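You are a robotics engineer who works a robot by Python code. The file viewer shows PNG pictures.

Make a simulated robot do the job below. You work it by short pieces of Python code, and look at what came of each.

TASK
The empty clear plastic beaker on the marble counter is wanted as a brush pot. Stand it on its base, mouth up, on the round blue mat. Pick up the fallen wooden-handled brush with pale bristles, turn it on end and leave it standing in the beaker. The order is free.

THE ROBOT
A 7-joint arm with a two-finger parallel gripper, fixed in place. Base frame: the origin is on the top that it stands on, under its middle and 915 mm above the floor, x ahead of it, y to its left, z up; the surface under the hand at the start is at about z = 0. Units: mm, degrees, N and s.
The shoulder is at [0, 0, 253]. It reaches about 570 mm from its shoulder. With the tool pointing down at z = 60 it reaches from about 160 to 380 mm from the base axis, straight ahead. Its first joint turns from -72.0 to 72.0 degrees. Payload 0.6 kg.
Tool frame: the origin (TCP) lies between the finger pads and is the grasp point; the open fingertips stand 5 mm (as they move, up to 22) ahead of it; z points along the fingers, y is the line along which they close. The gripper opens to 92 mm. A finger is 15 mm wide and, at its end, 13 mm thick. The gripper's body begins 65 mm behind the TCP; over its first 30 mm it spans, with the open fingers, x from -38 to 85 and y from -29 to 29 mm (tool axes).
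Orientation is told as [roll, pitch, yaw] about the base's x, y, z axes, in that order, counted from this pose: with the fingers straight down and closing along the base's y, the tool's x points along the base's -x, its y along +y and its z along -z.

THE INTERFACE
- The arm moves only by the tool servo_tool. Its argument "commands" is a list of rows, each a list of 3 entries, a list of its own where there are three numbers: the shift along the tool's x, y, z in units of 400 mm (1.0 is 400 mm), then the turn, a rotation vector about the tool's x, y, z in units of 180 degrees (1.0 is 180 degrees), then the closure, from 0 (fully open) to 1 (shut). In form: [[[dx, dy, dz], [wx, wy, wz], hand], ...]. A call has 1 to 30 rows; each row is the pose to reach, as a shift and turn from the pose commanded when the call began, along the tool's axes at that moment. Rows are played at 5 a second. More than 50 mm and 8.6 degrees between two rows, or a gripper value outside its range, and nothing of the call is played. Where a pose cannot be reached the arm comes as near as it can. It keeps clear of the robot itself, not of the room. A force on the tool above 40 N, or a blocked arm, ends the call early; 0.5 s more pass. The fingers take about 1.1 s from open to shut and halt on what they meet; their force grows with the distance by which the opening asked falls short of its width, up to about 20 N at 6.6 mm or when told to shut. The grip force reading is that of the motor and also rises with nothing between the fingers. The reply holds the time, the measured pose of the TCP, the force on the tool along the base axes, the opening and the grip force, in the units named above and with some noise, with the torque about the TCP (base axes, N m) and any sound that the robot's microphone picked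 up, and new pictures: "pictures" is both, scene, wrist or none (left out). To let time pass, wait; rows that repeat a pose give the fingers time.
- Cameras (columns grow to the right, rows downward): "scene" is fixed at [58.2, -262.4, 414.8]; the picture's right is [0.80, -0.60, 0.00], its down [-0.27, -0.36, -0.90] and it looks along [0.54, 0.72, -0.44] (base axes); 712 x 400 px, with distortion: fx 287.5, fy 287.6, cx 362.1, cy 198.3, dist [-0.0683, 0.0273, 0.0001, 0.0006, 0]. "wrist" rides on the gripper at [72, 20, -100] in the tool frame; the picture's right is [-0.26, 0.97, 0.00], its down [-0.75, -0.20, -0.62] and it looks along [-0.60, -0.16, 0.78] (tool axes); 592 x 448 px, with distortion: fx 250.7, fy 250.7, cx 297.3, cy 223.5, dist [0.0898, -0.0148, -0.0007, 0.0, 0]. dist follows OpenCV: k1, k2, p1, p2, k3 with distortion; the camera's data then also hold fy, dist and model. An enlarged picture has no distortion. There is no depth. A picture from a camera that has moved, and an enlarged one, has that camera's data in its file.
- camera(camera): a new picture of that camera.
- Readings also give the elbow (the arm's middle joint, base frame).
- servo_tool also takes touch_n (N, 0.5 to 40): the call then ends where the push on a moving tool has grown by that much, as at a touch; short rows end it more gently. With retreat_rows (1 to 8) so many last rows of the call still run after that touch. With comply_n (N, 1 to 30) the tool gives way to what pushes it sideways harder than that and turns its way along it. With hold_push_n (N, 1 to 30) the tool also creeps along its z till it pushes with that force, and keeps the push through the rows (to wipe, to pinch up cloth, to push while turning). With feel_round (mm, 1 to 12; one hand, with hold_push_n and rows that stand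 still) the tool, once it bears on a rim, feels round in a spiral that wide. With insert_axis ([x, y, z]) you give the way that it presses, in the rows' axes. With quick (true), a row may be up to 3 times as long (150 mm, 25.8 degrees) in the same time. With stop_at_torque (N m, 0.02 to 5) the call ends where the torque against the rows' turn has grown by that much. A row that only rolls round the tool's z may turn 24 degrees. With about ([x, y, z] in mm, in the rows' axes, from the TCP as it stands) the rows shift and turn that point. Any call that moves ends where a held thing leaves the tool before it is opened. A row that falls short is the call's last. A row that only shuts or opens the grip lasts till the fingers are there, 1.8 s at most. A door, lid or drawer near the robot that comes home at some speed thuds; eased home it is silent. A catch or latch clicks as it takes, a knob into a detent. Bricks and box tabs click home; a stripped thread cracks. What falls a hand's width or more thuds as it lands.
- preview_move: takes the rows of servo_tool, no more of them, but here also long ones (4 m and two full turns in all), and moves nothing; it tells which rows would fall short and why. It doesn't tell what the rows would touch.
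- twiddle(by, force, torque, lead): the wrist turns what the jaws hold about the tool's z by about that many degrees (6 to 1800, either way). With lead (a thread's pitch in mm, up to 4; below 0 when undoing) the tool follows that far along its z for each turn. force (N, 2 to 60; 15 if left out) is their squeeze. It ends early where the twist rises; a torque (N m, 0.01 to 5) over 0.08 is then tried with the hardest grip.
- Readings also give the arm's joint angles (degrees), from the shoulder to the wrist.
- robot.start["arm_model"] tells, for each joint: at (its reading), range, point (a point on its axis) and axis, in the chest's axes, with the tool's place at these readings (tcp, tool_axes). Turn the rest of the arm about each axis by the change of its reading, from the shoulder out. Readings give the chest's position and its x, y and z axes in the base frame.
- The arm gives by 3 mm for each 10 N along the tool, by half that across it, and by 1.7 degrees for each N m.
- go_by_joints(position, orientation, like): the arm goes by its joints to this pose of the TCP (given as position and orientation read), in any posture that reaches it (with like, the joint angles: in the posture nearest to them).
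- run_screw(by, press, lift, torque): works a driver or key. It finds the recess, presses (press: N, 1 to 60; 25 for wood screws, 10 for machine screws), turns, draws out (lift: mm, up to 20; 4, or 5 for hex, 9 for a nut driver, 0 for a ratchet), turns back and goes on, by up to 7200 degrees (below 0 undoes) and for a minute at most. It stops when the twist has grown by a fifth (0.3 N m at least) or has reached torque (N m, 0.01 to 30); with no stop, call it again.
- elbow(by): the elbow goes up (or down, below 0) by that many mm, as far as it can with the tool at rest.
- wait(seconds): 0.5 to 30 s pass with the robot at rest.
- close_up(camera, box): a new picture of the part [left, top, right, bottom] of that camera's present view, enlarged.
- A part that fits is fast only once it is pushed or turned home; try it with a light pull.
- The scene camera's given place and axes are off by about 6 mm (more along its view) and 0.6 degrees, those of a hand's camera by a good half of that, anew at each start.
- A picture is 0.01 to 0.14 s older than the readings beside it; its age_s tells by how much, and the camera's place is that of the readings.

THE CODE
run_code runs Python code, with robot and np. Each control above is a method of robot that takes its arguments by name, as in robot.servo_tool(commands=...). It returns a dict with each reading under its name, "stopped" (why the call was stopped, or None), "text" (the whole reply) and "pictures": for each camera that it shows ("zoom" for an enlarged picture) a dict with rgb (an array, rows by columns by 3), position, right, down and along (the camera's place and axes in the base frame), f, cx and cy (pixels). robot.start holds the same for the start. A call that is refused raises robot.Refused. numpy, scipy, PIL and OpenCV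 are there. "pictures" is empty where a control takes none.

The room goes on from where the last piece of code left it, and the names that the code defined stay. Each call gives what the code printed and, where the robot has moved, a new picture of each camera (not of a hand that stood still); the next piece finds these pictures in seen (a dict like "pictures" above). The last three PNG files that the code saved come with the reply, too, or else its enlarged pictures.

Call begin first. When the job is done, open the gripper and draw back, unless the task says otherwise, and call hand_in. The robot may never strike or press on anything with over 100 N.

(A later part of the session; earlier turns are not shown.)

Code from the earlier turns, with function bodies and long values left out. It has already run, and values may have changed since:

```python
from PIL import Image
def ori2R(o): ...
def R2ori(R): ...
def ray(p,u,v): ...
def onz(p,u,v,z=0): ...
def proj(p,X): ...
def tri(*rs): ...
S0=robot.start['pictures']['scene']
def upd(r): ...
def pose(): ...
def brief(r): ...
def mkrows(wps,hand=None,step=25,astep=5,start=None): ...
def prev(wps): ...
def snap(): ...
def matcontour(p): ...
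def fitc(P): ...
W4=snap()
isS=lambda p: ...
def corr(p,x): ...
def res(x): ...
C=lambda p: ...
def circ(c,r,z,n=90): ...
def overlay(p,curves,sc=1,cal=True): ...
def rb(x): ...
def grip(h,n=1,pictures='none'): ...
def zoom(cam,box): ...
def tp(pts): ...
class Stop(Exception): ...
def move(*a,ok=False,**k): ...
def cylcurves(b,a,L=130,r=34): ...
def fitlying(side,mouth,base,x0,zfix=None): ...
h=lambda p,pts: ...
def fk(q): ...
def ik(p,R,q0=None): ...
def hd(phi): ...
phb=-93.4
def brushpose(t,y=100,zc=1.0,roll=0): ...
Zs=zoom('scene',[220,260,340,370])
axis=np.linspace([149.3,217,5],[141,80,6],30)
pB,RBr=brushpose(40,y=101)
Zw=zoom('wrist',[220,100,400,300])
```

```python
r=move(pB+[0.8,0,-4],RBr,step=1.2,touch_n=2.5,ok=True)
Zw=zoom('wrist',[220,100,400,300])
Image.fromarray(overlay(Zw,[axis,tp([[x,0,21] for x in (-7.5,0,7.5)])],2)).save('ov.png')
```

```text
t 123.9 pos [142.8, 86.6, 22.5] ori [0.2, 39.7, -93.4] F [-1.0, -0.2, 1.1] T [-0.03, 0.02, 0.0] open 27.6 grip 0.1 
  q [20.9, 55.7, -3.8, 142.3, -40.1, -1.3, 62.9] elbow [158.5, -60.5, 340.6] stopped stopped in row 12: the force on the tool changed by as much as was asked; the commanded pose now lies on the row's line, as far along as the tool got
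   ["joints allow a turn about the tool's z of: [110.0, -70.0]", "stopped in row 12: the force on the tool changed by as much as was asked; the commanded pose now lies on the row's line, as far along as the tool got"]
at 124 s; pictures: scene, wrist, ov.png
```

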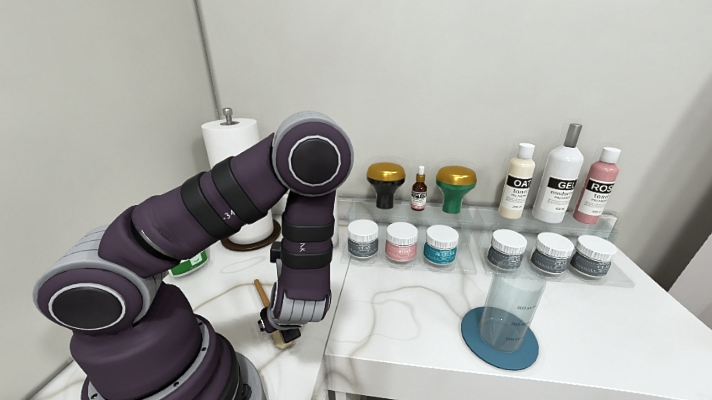

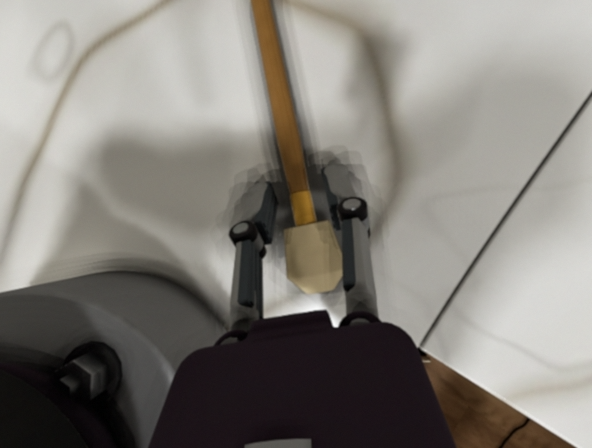

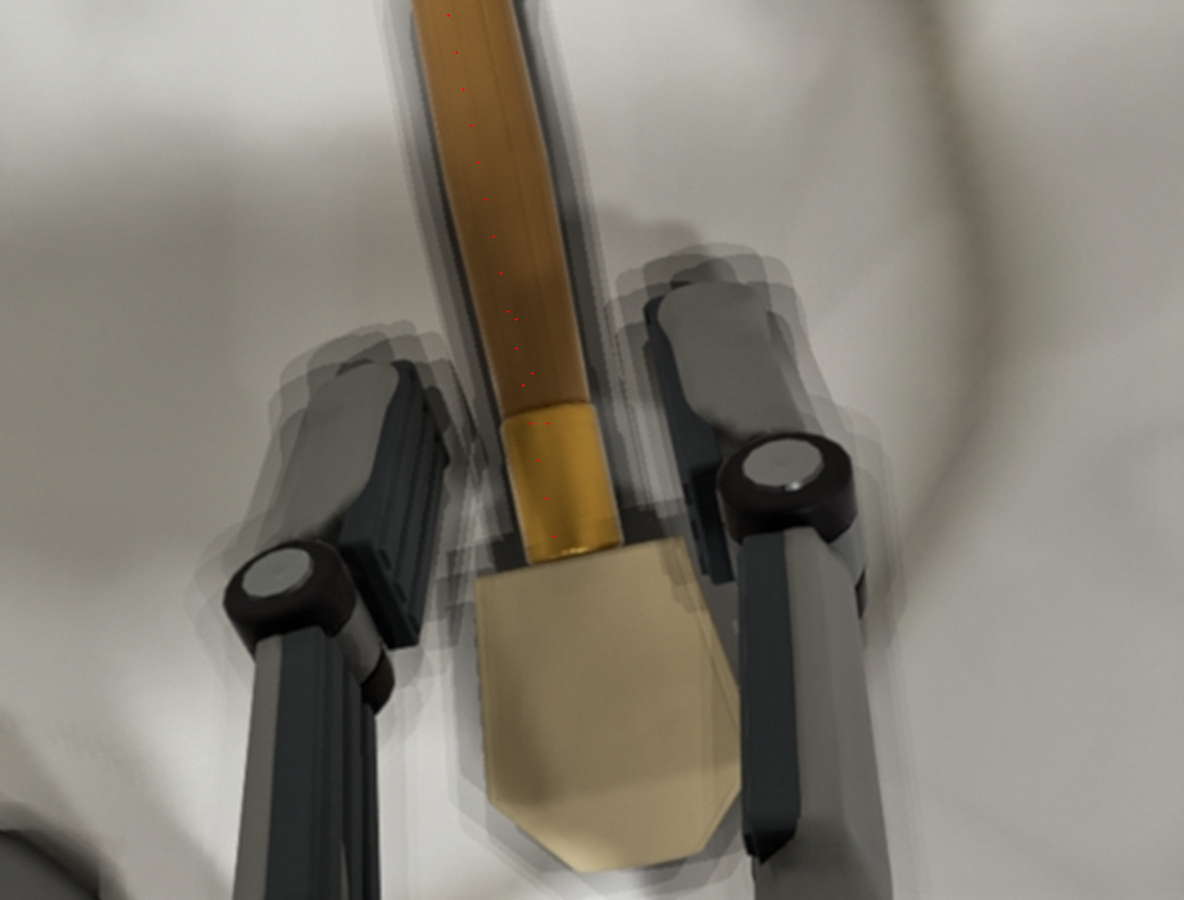

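```python
P,R=pose()
move(P+[0,0,0.5],R,step=1)
grip(1-16/92,3);grip(1.0,4)
Pg,Rg=pose()
Zg=zoom('wrist',[200,0,400,300])
move(Pg+[6,0,15],Rg,step=4)
Zw=zoom('wrist',[200,0,400,300])
```

```text
t 124.6 pos [141.2, 86.5, 23.6] ori [0.3, 39.6, -93.3] F [0.0, 0.7, -0.4] T [-0.02, 0.02, -0.01] open 27.6 grip 0.0 
  q [21.1, 55.3, -4.0, 142.6, -40.2, -1.1, 62.5] elbow [156.2, -58.4, 343.3] stopped None
   ["joints allow a turn about the tool's z of: [110.0, -70.0]"]
hand 0.8260869565217391 open 15.6 grip 0.0 [141.2, 86.5, 23.6] [-0.1, 0.4, 1.3] None
hand 1.0 open 12.1 grip 20.0 [141.2, 86.5, 23.6] [-0.2, -0.2, 0.6] None
t 128.5 pos [149.0, 85.5, 36.8] ori [0.2, 39.6, -93.3] F [0.9, -1.4, 0.2] T [0.01, 0.0, 0.0] open 12.1 grip 19.9 
  q [20.5, 49.8, -3.9, 143.1, -40.0, 2.6, 66.1] elbow [149.9, -60.6, 356.4] stopped None
   ["joints allow a turn about the tool's z of: [100.0, -80.0]"]
at 128 s; pictures: scene, wrist, 161_zoom.png, 163_zoom.png
```

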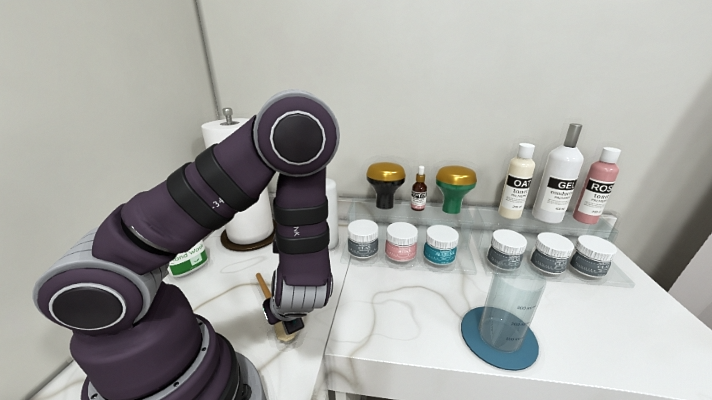

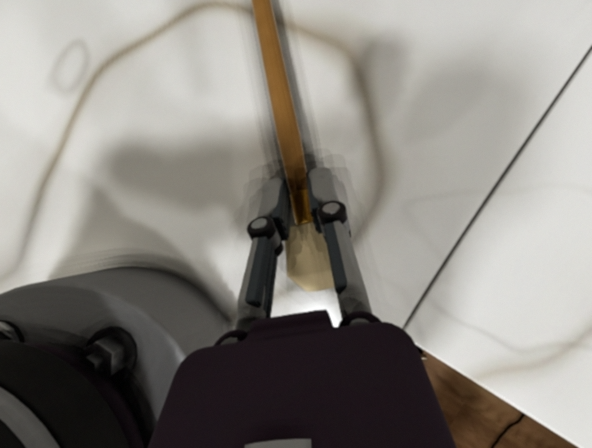

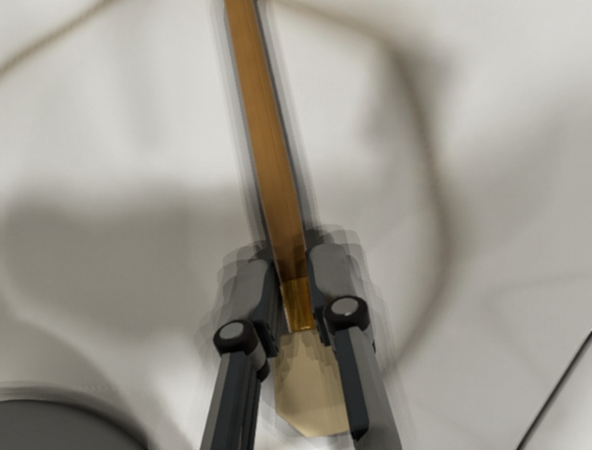

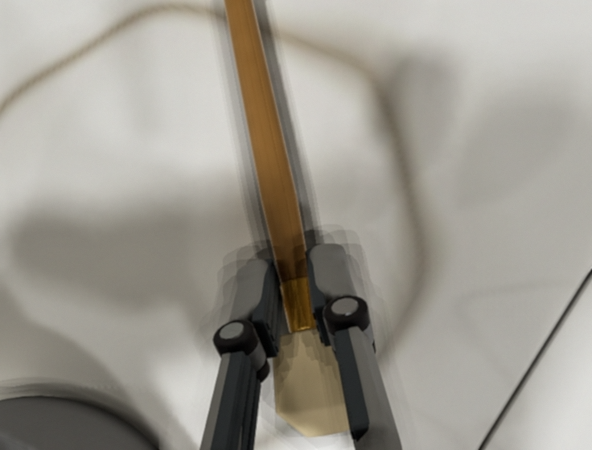

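```python
tipT=Rg.T@(np.array([148.5,219,4.5])-Pg);headT=Rg.T@(np.array([138.5,42,6.5])-Pg);print(tipT,headT)
wps=[([190,80,55],ori2R([0,40,-92])),([240,55,70],ori2R([0,38,-80]))]
for th in range(15,91,15):
    s=th/90
    wps.append(([240+85*s,55-65*s,70+105*np.sin(np.radians(th))],ori2R([0,40-th,-80+60*s])))
q=None
for p,R in wps:
    q,e=ik(np.array(p,float),R,q);print(np.array(p),R2ori(R),q,round(e,1),'tip',p+R@tipT)
r=prev(wps)
if 'every row' in r['text']:
    for p,R in wps: move(p,R,step=10,astep=3.5)
    P,R=pose()
    Zs=zoom('scene',[320,170,490,340]);Zw=zoom('wrist',[150,0,450,330])
    ln=tp(np.linspace(tipT,headT,30))
    Image.fromarray(overlay(Zs,[ln],2)).save('ov.png');Image.fromarray(overlay(Zw,[ln],1)).save('ov2.png')
```

```text
[90.1 -0.9 99.3] [-45.3  -0.1 -15.2]
[190  80  55] [  0.  40. -92.] [ 19.2  44.5  -1.8 130.5 -40.5  15.6  78.9] 0.0 tip [193.8 212.8  36.8]
[240  55  70] [  0.  38. -80.] [ 20.2  49.5   1.3 102.  -43.2  40.3  86.2] 0.0 tip [216.2 185.   47.2]
[254.2  44.2  97.2] [  0.  25. -70.] [ 10.5  40.9  -1.5  96.4 -36.3  50.7  85.2] 0.0 tip [211.1 160.   45.2]
[268.3  33.3 122.5] [  0.  10. -60.] [ -4.3  33.2  -9.6  94.5 -24.6  55.9  76. ] 0.0 tip [214.6 124.7  40.3]
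[282.5  22.5 144.2] [  0.  -5. -50.] [-21.1  27.1 -19.6  97.5  -8.   53.5  60.3] 0.0 tip [229.7  84.1  37.5]
[296.7  11.7 160.9] [  0. -20. -40.] [-33.9  21.7 -24.8 105.2   8.9  42.   44.9] 0.0 tip [257.3  43.6  36.8]
[310.8   0.8 171.4] [  0. -35. -30.] [-40.1  16.9 -25.7 117.   18.9  21.6  35.9] 0.0 tip [295.8   8.5  38.4]
[325. -10. 175.] [ -0. -50. -20.] [-40.5  16.2 -26.7 130.2  20.7  -6.7  31.9] 0.0 tip [341.8 -17.   42.2]
every row is in reach
t 129.9 pos [188.4, 80.6, 56.5] ori [-0.2, 40.4, -92.5] F [0.7, 0.2, 0.2] T [-0.03, 0.01, 0.0] open 12.1 grip 20.1 
  q [19.5, 44.5, -1.9, 131.1, -40.9, 15.3, 78.6] elbow [138.6, -52.4, 372.0] stopped None
   ["joints allow a turn about the tool's z of: [90.0, -250.0]"]
t 131.6 pos [239.5, 56.3, 70.0] ori [0.1, 37.7, -79.5] F [0.0, 0.1, -1.5] T [-0.03, 0.01, -0.04] open 12.1 grip 19.9 
  q [19.7, 49.4, 1.0, 101.8, -43.3, 40.3, 86.1] elbow [149.1, -52.9, 359.8] stopped None
   ["joints allow a turn about the tool's z of: [120.0, -270.0]"]
t 133.0 pos [255.4, 44.3, 97.3] ori [0.1, 24.9, -70.2] F [-1.0, 0.4, 0.2] T [-0.02, -0.02, 0.01] open 12.1 grip 19.6 
  q [10.6, 41.2, -1.2, 95.9, -36.3, 50.7, 85.5] elbow [142.8, -27.2, 380.6] stopped None
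   ["joints allow a turn about the tool's z of: [140.0, -280.0]"]
t 134.9 pos [268.7, 33.4, 121.2] ori [0.0, 10.2, -60.2] F [0.6, 0.8, -0.5] T [-0.01, 0.01, 0.01] open 12.1 grip 19.8 
  q [-3.8, 33.6, -9.1, 94.0, -24.5, 56.1, 76.1] elbow [124.4, 2.6, 397.2] stopped None
   ["joints allow a turn about the tool's z of: [150.0, -270.0]"]
t 136.6 pos [282.7, 22.1, 145.0] ori [0.0, -5.2, -49.8] F [-0.1, 0.3, 0.4] T [0.04, -0.01, 0.01] open 12.1 grip 19.7 
  q [-21.6, 27.1, -20.4, 97.2, -8.4, 53.7, 60.1] elbow [99.0, 29.1, 412.7] stopped None
   ["joints allow a turn about the tool's z of: [120.0, -260.0]"]
t 138.4 pos [296.3, 11.8, 160.6] ori [0.0, -19.9, -40.0] F [-0.2, -0.5, 0.1] T [0.02, 0.0, 0.01] open 12.1 grip 19.8 
  q [-35.6, 22.2, -27.5, 105.2, 7.1, 41.9, 45.7] elbow [78.9, 44.0, 422.7] stopped None
   ["joints allow a turn about the tool's z of: [130.0, -240.0]"]
t 139.9 pos [311.6, -1.3, 169.8] ori [0.0, -34.7, -30.0] F [0.5, -0.7, 0.5] T [-0.04, 0.0, -0.02] open 12.1 grip 20.0 
  q [-42.5, 17.6, -29.6, 117.0, 16.8, 21.4, 36.1] elbow [65.6, 43.3, 424.4] stopped None
   ["joints allow a turn about the tool's z of: [130.0, -210.0]"]
t 141.6 pos [323.5, -8.1, 176.7] ori [0.1, -50.0, -20.0] F [0.1, 1.1, -1.1] T [0.01, -0.04, -0.01] open 12.1 grip 20.5 
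  q [-43.8, 16.3, -30.1, 130.2, 20.0, -6.2, 32.2] elbow [57.3, 41.2, 429.4] stopped None
   ["joints allow a turn about the tool's z of: [140.0, -200.0]"]
at 142 s; pictures: scene, wrist, ov.png, ov2.png
```

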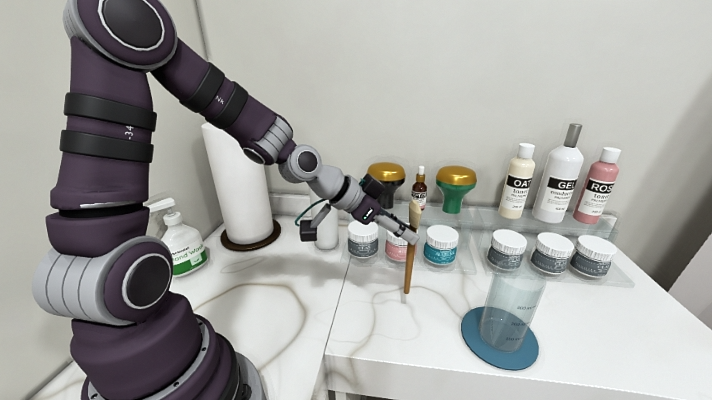

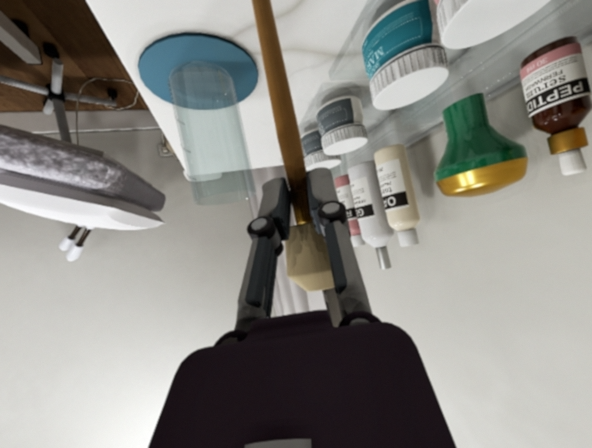

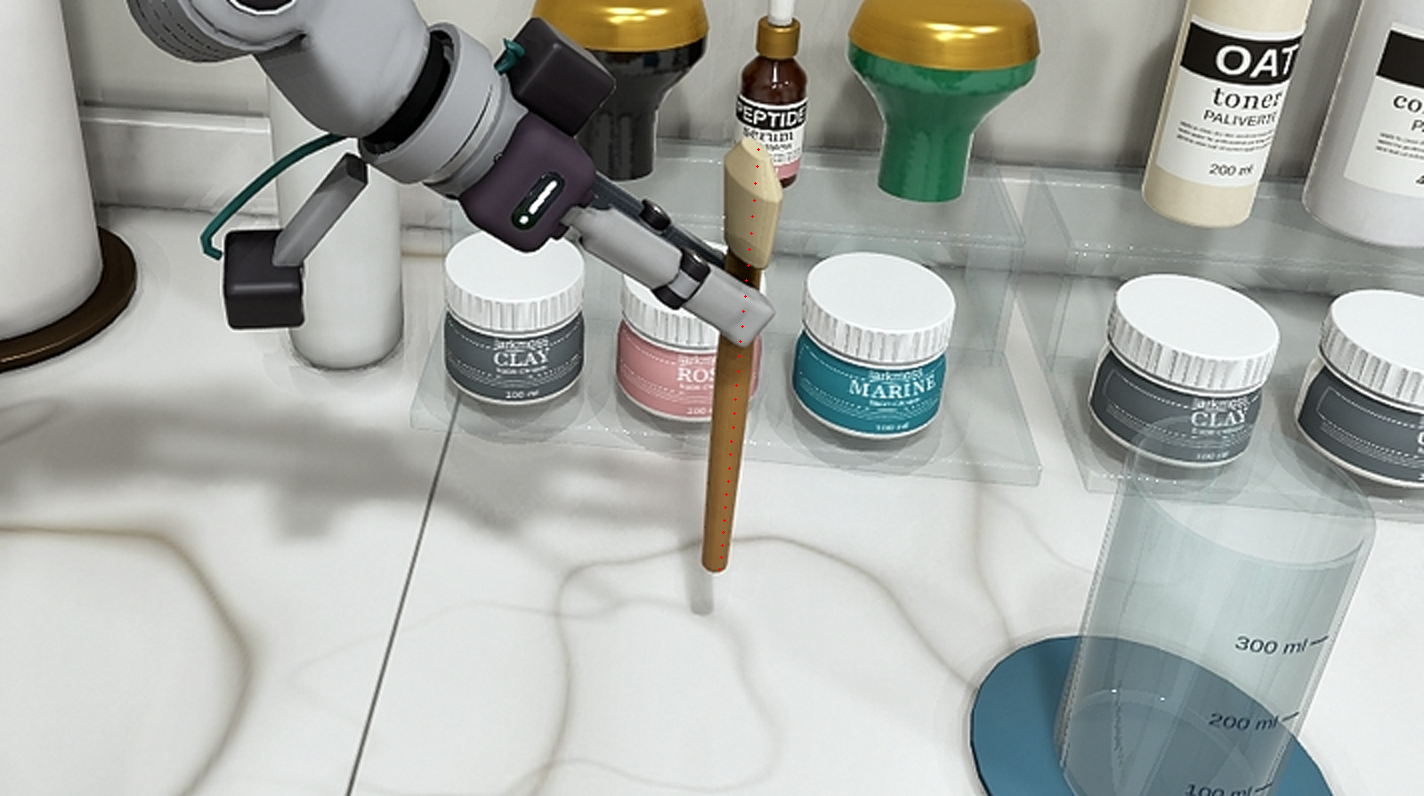

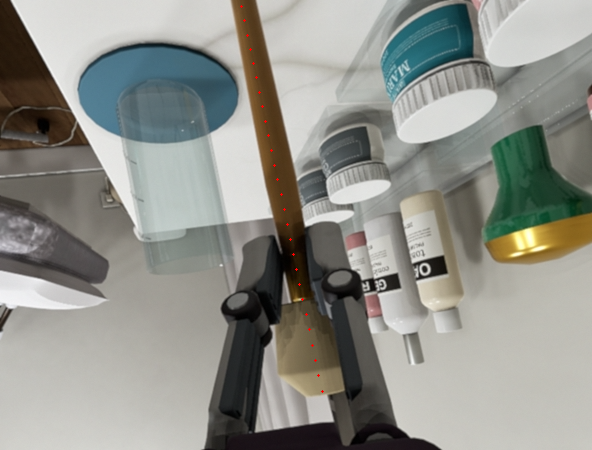

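```python
tipT=tipT+np.array([1.0,0,-1.2]);headT=headT+np.array([1.0,0,-1.2])
Bc=np.array([426,-146,0.]);e=hd(-19)
def attip(off,z,lean):
    R=ori2R([0,-50+lean,-19]);return Bc+e*off+[0,0,z]-R@tipT,R
def clear(p,R,w):
    pts=[[x,s*y,z] for s in(-1,1) for x in(-7.5,0,7.5) for y in(w/2,w/2+13) for z in np.arange(-12,22.1,2)]
    pts+=[[x,s*y,z] for s in(-1,1) for x in(-11,0,11) for y in(w/2,w/2+17) for z in np.arange(-65,-9,2)]
    X=p+np.array(pts)@R.T;r=np.hypot(*(X[:,:2]-Bc[:2]).T)
    d=np.hypot(np.maximum(np.abs(r-32.7)-1.3,0),np.maximum(X[:,2]-134,0));return round(d.min(),1),X[:,2].min().round()
for off,lean in [(-14,8),(-18,8),(-18,10),(-10,8),(-20,12)]:
    p,R=attip(off,8,lean);print(off,lean,p,[clear(p,R,w) for w in (12,18,22)])
pA,RA=attip(0,158,0)
prev([([340,-50,290],RA),(pA,RA),attip(-5,110,3),attip(-18,8,9)])
move([345,-45,285],RA,step=14)
move(pA,RA,step=12)
Zs=zoom('scene',[440,130,620,380]);Zw=zoom('wrist',[150,0,450,250])
ln=tp(np.linspace(tipT,headT,30));cv=cylcurves(Bc+[0,0,4],[0,0,1])
Image.fromarray(overlay(Zs,[ln]+cv,2)).save('ov.png');Image.fromarray(overlay(Zw,[ln]+cv,1)).save('ov2.png')
```

```text
-14 8 [ 415.  -141.3  141.8] [(np.float64(5.7), np.float64(120.0)), (np.float64(3.6), np.float64(120.0)), (np.float64(2.2), np.float64(120.0))]
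-18 8 [ 411.2 -140.   141.8] [(np.float64(3.4), np.float64(120.0)), (np.float64(1.6), np.float64(120.0)), (np.float64(0.2), np.float64(120.0))]
-18 10 [ 415.6 -141.5  141.7] [(np.float64(6.0), np.float64(120.0)), (np.float64(3.9), np.float64(120.0)), (np.float64(2.4), np.float64(120.0))]
-10 8 [ 418.8 -142.6  141.8] [(np.float64(7.9), np.float64(120.0)), (np.float64(5.4), np.float64(120.0)), (np.float64(3.6), np.float64(120.0))]
-20 12 [ 418.1 -142.4  141.4] [(np.float64(7.3), np.float64(119.0)), (np.float64(5.1), np.float64(119.0)), (np.float64(3.4), np.float64(119.0))]
every row is in reach
t 143.8 pos [346.2, -45.1, 285.0] ori [0.0, -50.1, -18.8] F [0.0, 0.5, 0.2] T [0.01, -0.04, 0.0] open 12.1 grip 20.2 
  q [-38.1, 1.8, -34.9, 107.6, 17.4, 22.1, 8.6] elbow [28.1, 7.1, 443.8] stopped None
   ["joints allow a turn about the tool's z of: [160.0, -180.0]"]
t 146.2 pos [410.0, -140.6, 289.8] ori [0.0, -50.1, -19.3] F [-0.4, -0.1, 0.1] T [-0.04, 0.02, 0.0] open 12.1 grip 19.8 
  q [-1.4, 29.1, -36.7, 71.8, -23.2, 29.1, 17.3] elbow [110.3, -9.7, 408.0] stopped None
   ["joints allow a turn about the tool's z of: [240.0, -240.0]"]
at 146 s; pictures: scene, wrist, ov.png, ov2.png
```

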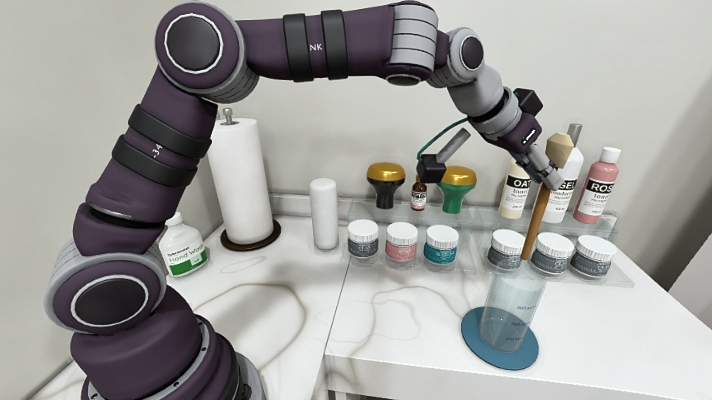

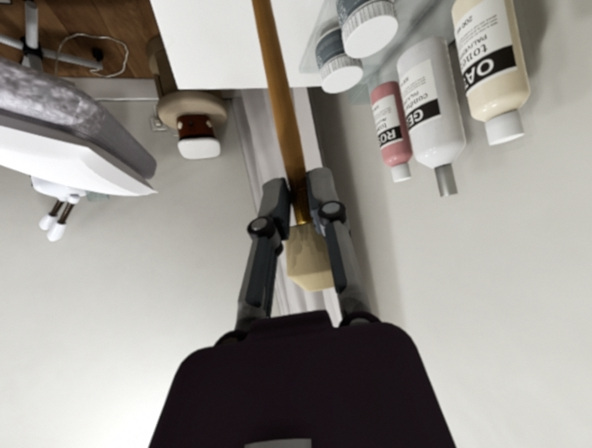

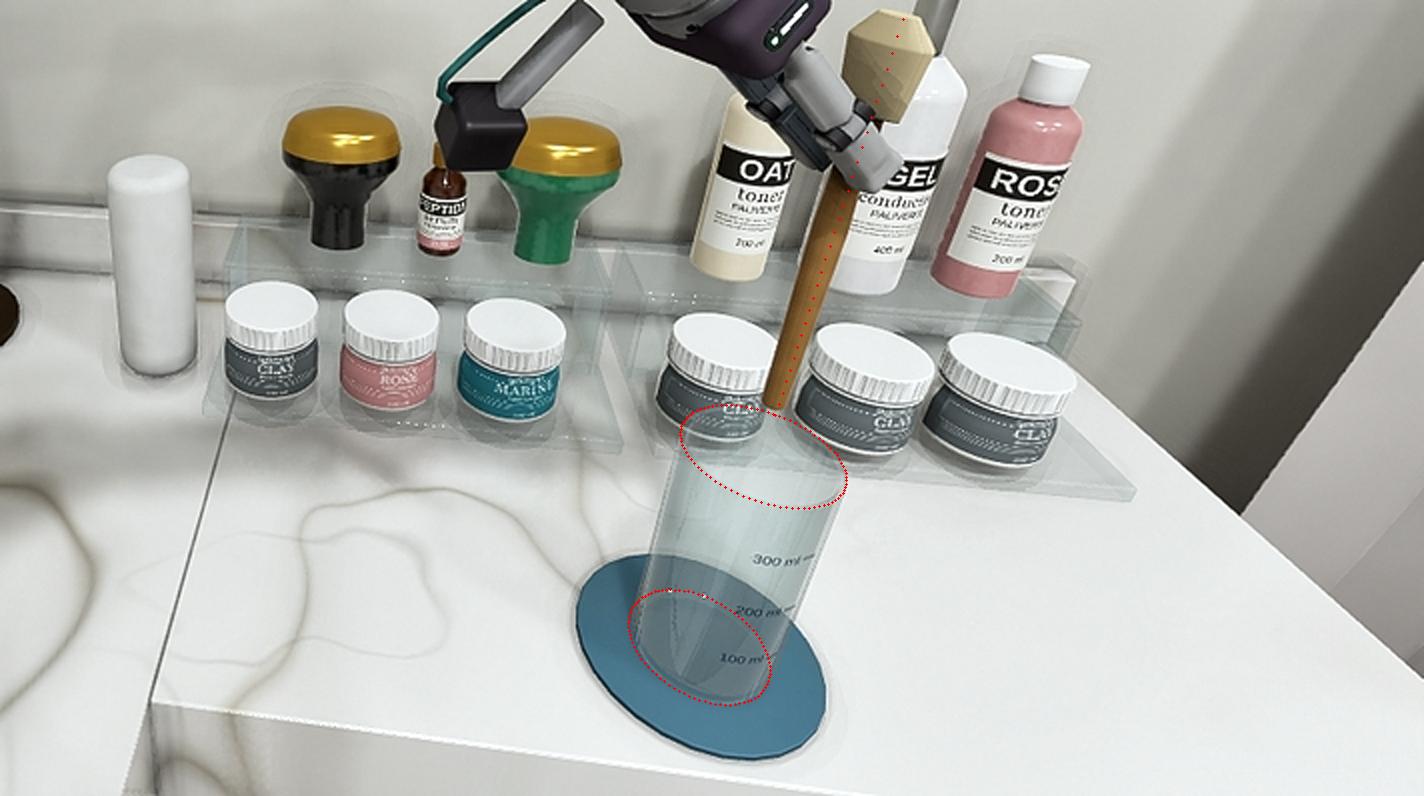

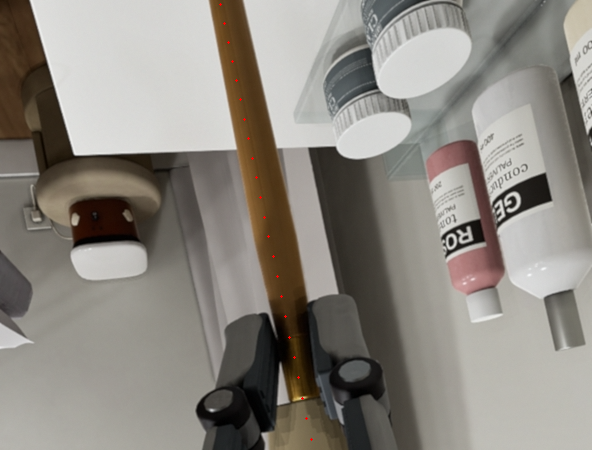

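```python
for off,lean in [(-15,11),(-17,11),(-13,11),(-16,12)]:
    p,R=attip(off,8,lean);print(off,lean,p,[clear(p,R,w) for w in (12,18,22)])
move(*attip(-5,100,4),step=10,astep=2,touch_n=4)
move(*attip(-15,30,11),step=8,astep=2,touch_n=4)
Zs=zoom('scene',[440,215,600,380]);Zw=zoom('wrist',[150,0,450,300])
ln=tp(np.linspace(tipT,headT,30))
Image.fromarray(overlay(Zs,[ln]+cv,2)).save('ov.png');Image.fromarray(overlay(Zw,[ln]+cv,2)).save('ov2.png')
```

```text
-15 11 [ 420.6 -143.2  141.6] [(np.float64(7.3), np.float64(120.0)), (np.float64(4.7), np.float64(120.0)), (np.float64(3.0), np.float64(120.0))]
-17 11 [ 418.8 -142.6  141.6] [(np.float64(7.8), np.float64(120.0)), (np.float64(5.5), np.float64(120.0)), (np.float64(3.8), np.float64(120.0))]
-13 11 [ 422.5 -143.9  141.6] [(np.float64(6.1), np.float64(120.0)), (np.float64(3.7), np.float64(120.0)), (np.float64(2.0), np.float64(120.0))]
-16 12 [ 421.9 -143.7  141.4] [(np.float64(6.6), np.float64(119.0)), (np.float64(4.2), np.float64(119.0)), (np.float64(2.5), np.float64(119.0))]
t 149.0 pos [414.8, -140.3, 234.2] ori [-0.2, -46.1, -18.7] F [0.1, -0.4, 0.0] T [-0.01, 0.01, 0.01] open 12.1 grip 19.7 
  q [-2.2, 36.4, -39.1, 75.8, -25.5, 22.1, 18.5] elbow [127.7, -8.3, 397.1] stopped None
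   ["joints allow a turn about the tool's z of: [240.0, -240.0]"]
t 152.4 pos [419.9, -143.8, 163.1] ori [0.3, -38.8, -19.0] F [-0.6, -0.4, -0.9] T [0.0, -0.02, 0.01] open 12.1 grip 20.0 
  q [3.3, 48.8, -34.1, 70.2, -26.4, 21.3, 20.5] elbow [152.5, -26.3, 363.6] stopped None
   ["joints allow a turn about the tool's z of: [260.0, -260.0]"]
at 152 s; pictures: scene, wrist, ov.png, ov2.png
```

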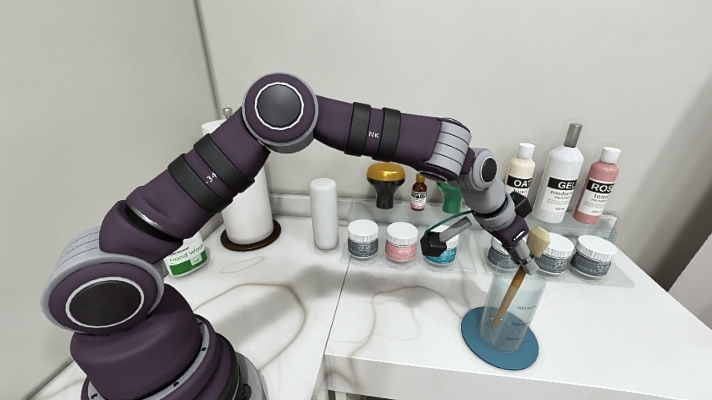

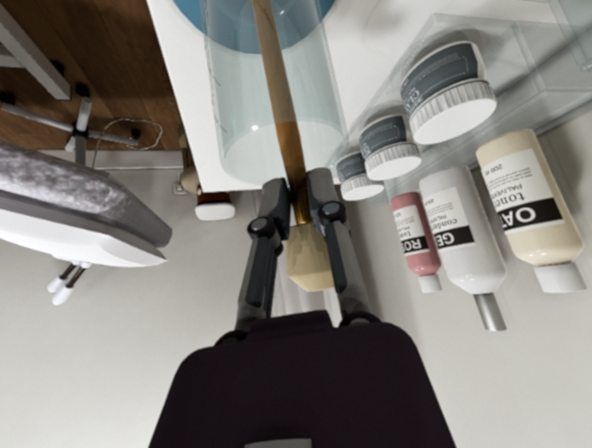

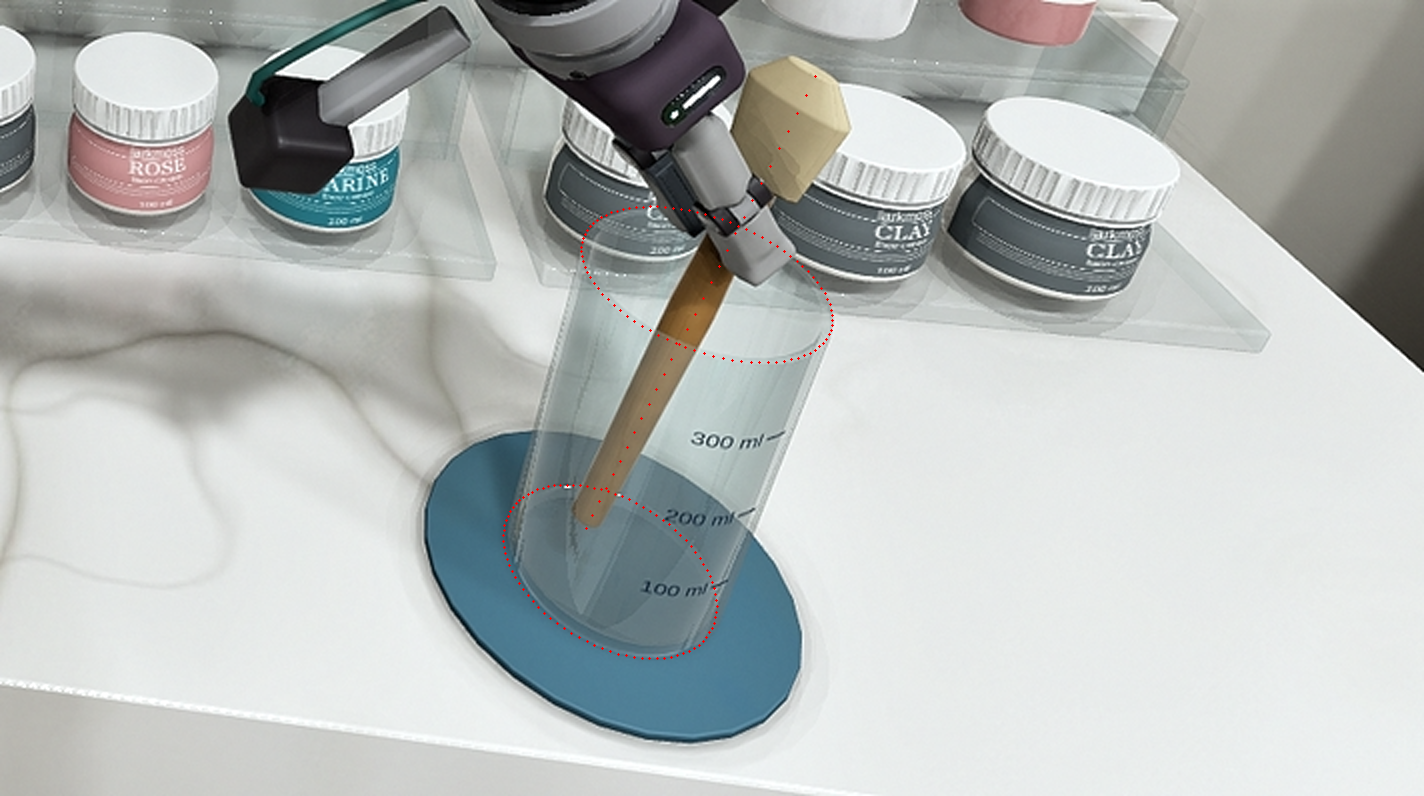

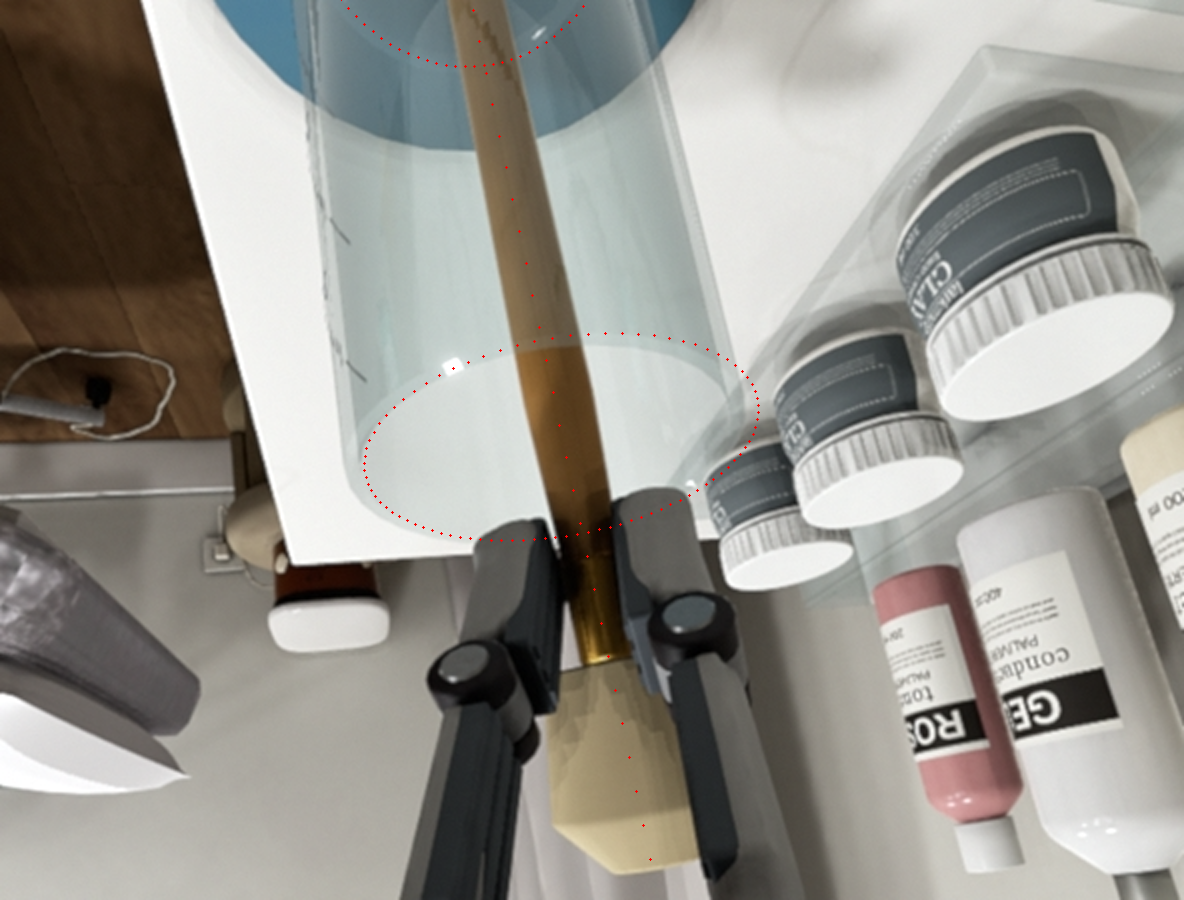

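```python
P,R=pose()
Bc=Bc-R[:,1]*2.3;Bc[2]=0;cv=cylcurves(Bc+[0,0,4],[0,0,1])
move(*attip(-16,17,11),step=2.5,touch_n=2.5)
r=move(*attip(-16,6,11),step=1,touch_n=2,ok=True)
print('tip',tp(tipT),clear(*pose(),12),clear(*pose(),18))
Zs=zoom('scene',[440,215,600,380]);Zw=zoom('wrist',[150,0,450,300])
ln=tp(np.linspace(tipT,headT,30))
Image.fromarray(overlay(Zs,[ln]+cv,2)).save('ov.png');Image.fromarray(overlay(Zw,[ln]+cv,2)).save('ov2.png')
```

```text
t 154.2 pos [419.9, -144.2, 152.8] ori [-0.4, -39.1, -19.0] F [1.0, -0.6, -0.5] T [0.02, 0.01, 0.03] open 12.1 grip 20.1 
  q [2.4, 50.0, -34.3, 72.2, -24.8, 18.4, 20.1] elbow [156.7, -18.2, 359.3] stopped None
   ["joints allow a turn about the tool's z of: [260.0, -260.0]"]
t 157.8 pos [418.6, -145.1, 139.5] ori [0.4, -39.3, -19.1] F [0.1, 0.7, 1.4] T [-0.01, -0.04, 0.01] open 12.1 grip 20.4 
  q [3.1, 51.4, -33.8, 73.8, -25.1, 15.2, 19.2] elbow [158.8, -22.7, 358.1] stopped stopped in row 14: the force on the tool changed by as much as was asked; the commanded pose now lies on the row's line, as far along as the tool got
   ["joints allow a turn about the tool's z of: [260.0, -260.0]", "stopped in row 14: the force on the tool changed by as much as was asked; the commanded pose now lies on the row's line, as far along as the tool got"]
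tip [[ 410.7 -142.5    5.9]] (np.float64(6.9), np.float64(118.0)) (np.float64(5.1), np.float64(118.0))
at 158 s; pictures: scene, wrist, ov.png, ov2.png
```

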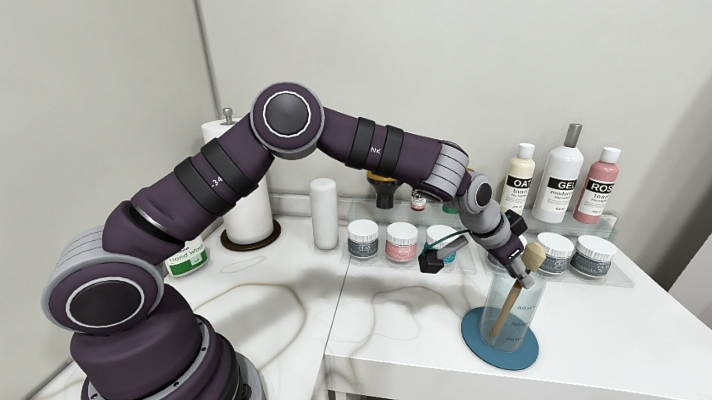

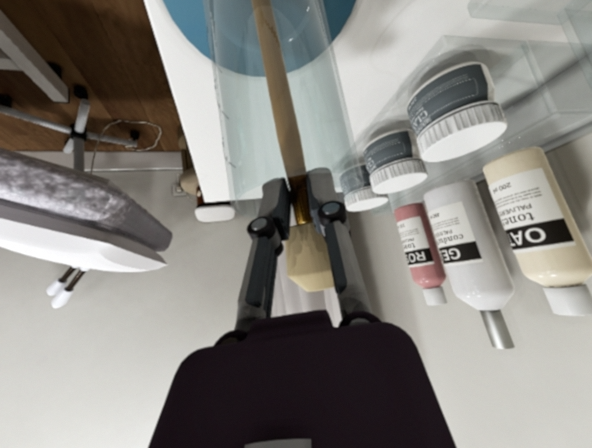

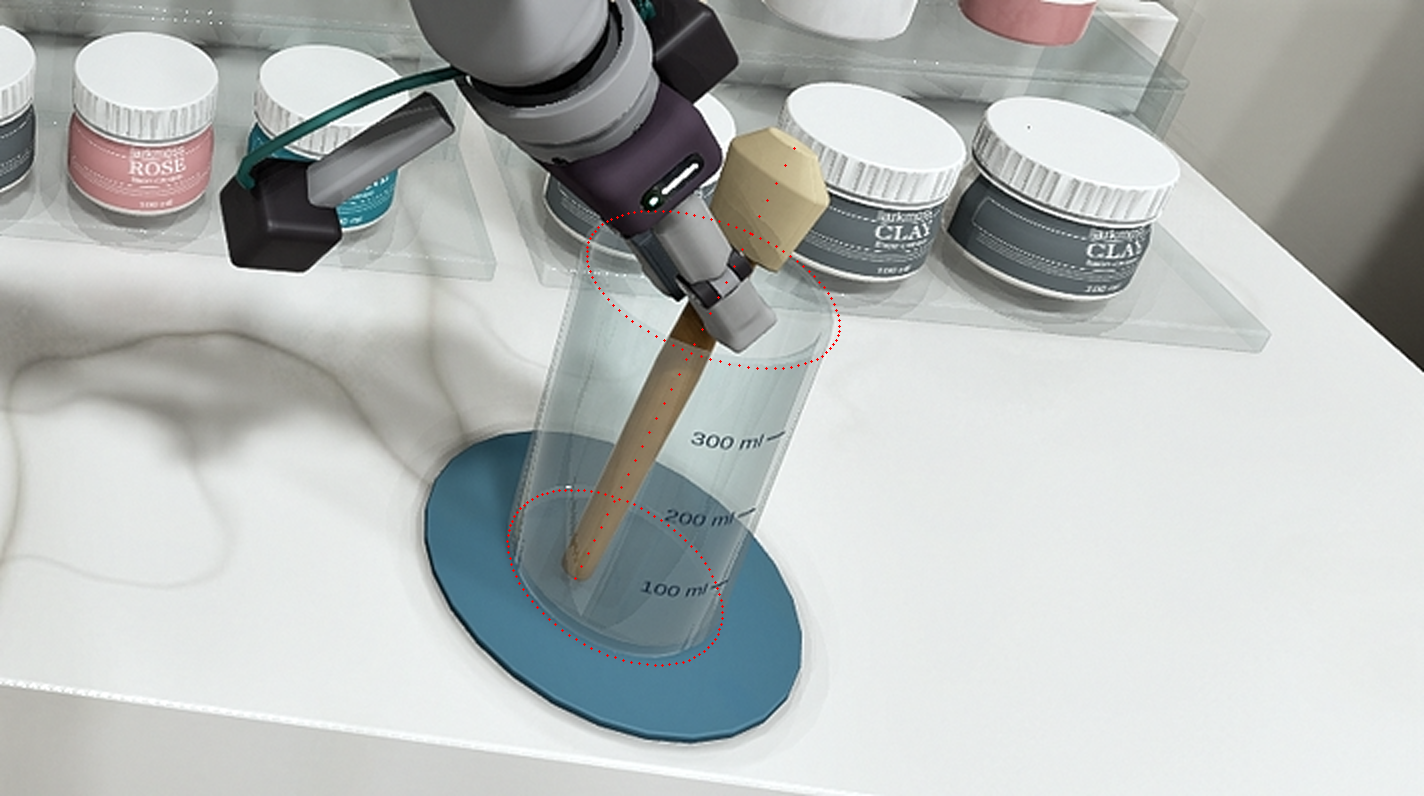

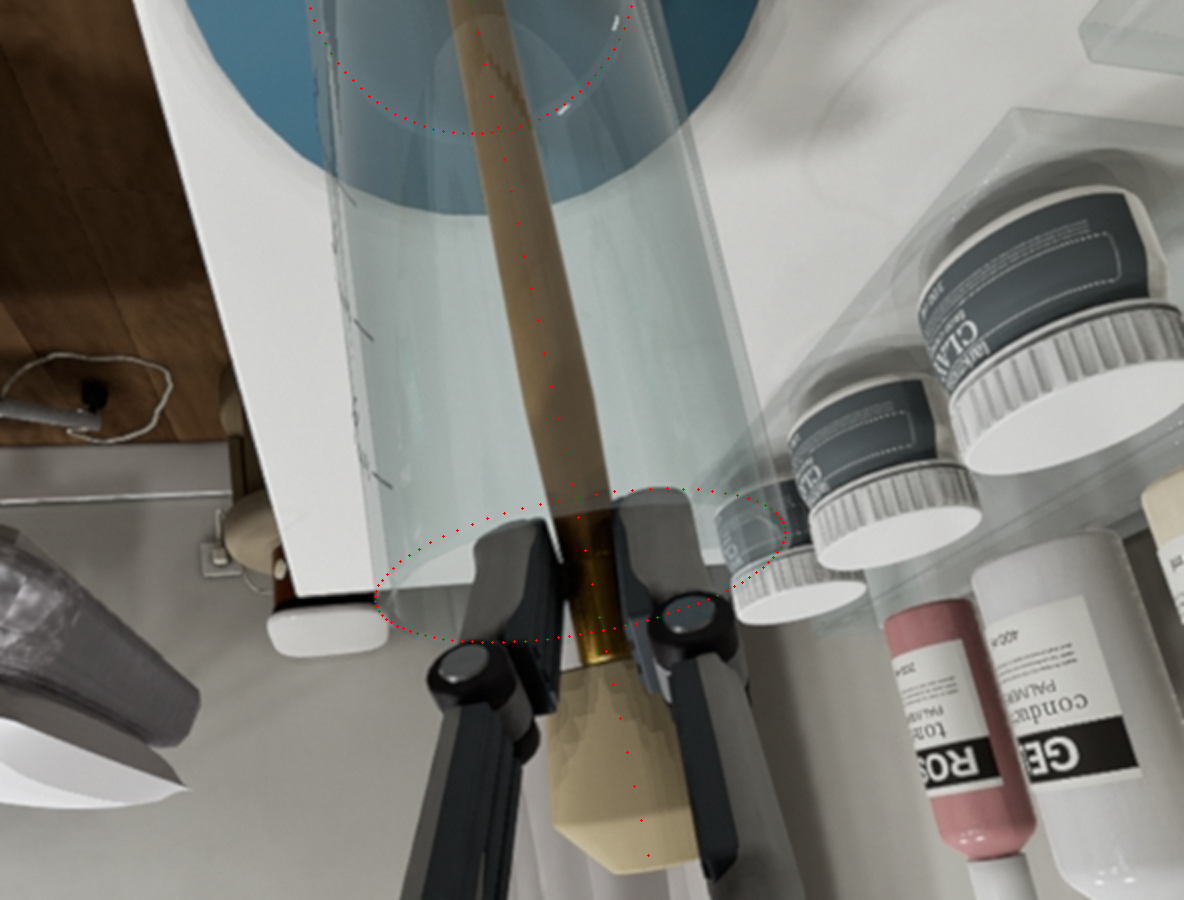

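```python
grip(1-17/92,4)
brief(upd(robot.wait(seconds=1)))
Zs=zoom('scene',[440,215,600,380]);Zw=zoom('wrist',[150,0,450,300])
```

```text
hand 0.8152173913043479 open 17.1 grip 0.0 [418.6, -145.1, 139.5] [0.0, -0.5, 0.2] None
t 159.9 pos [418.6, -145.1, 139.5] ori [0.4, -39.3, -19.1] F [-0.1, 0.2, -1.0] T [-0.03, 0.0, -0.01] open 17.1 grip 0.0 
  q [3.1, 51.4, -33.8, 73.8, -25.1, 15.2, 19.2] elbow [158.8, -22.7, 358.1] stopped None
   ['mean force: [-0.18, 0.27, 0.12]']
at 160 s; pictures: scene, wrist, 195_zoom.png, 196_zoom.png
```

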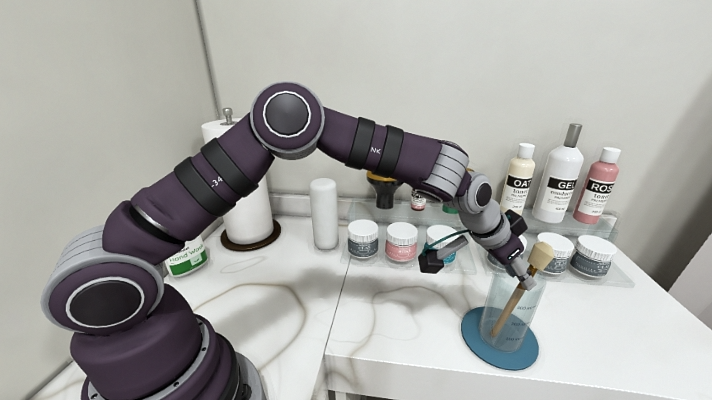

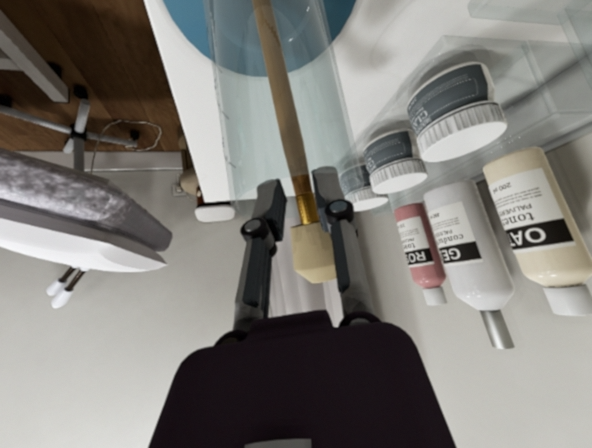

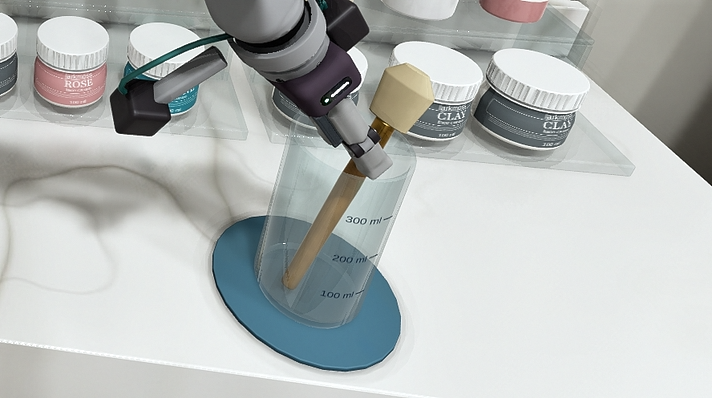

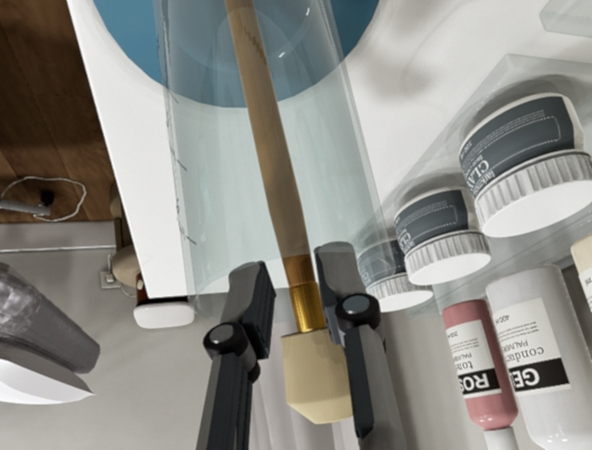

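```python
P,R=pose()
move(P-e*12+[0,0,25],R,step=4,touch_n=3)
move(P-e*55+[0,0,70],R,step=10)
grip(0,3)
move([300,-85,250],[0,-12,-19],step=15,astep=4)
upd(robot.wait(seconds=3))
Zs=zoom('scene',[440,215,600,380]);Zw=zoom('wrist',[200,60,420,280])
S1=robot.camera(camera='scene')['pictures']['scene']
Image.fromarray(overlay(Zs,cylcurves([426,-146,4],[0,0,1])+[circ([425,-145],59,3)],2)).save('ov.png')
Image.fromarray(Zw['rgb']).resize((1184,900),Image.BICUBIC).save('b.png')
d=np.abs(S1['rgb'].astype(float)-S0['rgb']).mean(2)
Image.fromarray(np.vstack([S0['rgb'],S1['rgb'],np.repeat(np.clip(d*3,0,255)[...,None],3,2).astype(np.uint8)])).save('cmp.png')
```

```text
t 161.8 pos [408.1, -141.7, 165.3] ori [0.4, -39.3, -19.1] F [0.1, 0.5, 0.0] T [-0.01, -0.02, 0.02] open 17.1 grip 0.0 
  q [1.0, 44.7, -35.6, 78.6, -25.5, 17.6, 17.6] elbow [146.3, -16.8, 377.7] stopped None
   ["joints allow a turn about the tool's z of: [240.0, -240.0]"]
t 163.7 pos [365.3, -126.6, 208.6] ori [0.4, -39.3, -19.1] F [-0.4, 0.6, -0.4] T [0.0, 0.0, -0.04] open 17.1 grip 0.0 
  q [-8.3, 26.9, -41.3, 95.0, -22.0, 21.2, 11.4] elbow [101.1, -1.9, 414.8] stopped None
   ["joints allow a turn about the tool's z of: [170.0, -210.0]"]
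hand 0 open 92.2 grip 0.1 [365.2, -126.7, 208.6] [0.3, -0.3, -0.7] None
t 167.4 pos [302.3, -84.9, 251.0] ori [0.0, -12.2, -19.1] F [0.7, -0.7, 0.1] T [0.04, 0.01, -0.01] open 92.2 grip 0.0 
  q [3.7, 21.9, -24.7, 72.8, -34.9, 71.7, 27.9] elbow [87.1, -16.4, 422.5] stopped None
   ["joints allow a turn about the tool's z of: [230.0, -240.0]"]
at 170 s; pictures: scene, wrist, ov.png, b.png, cmp.png
```

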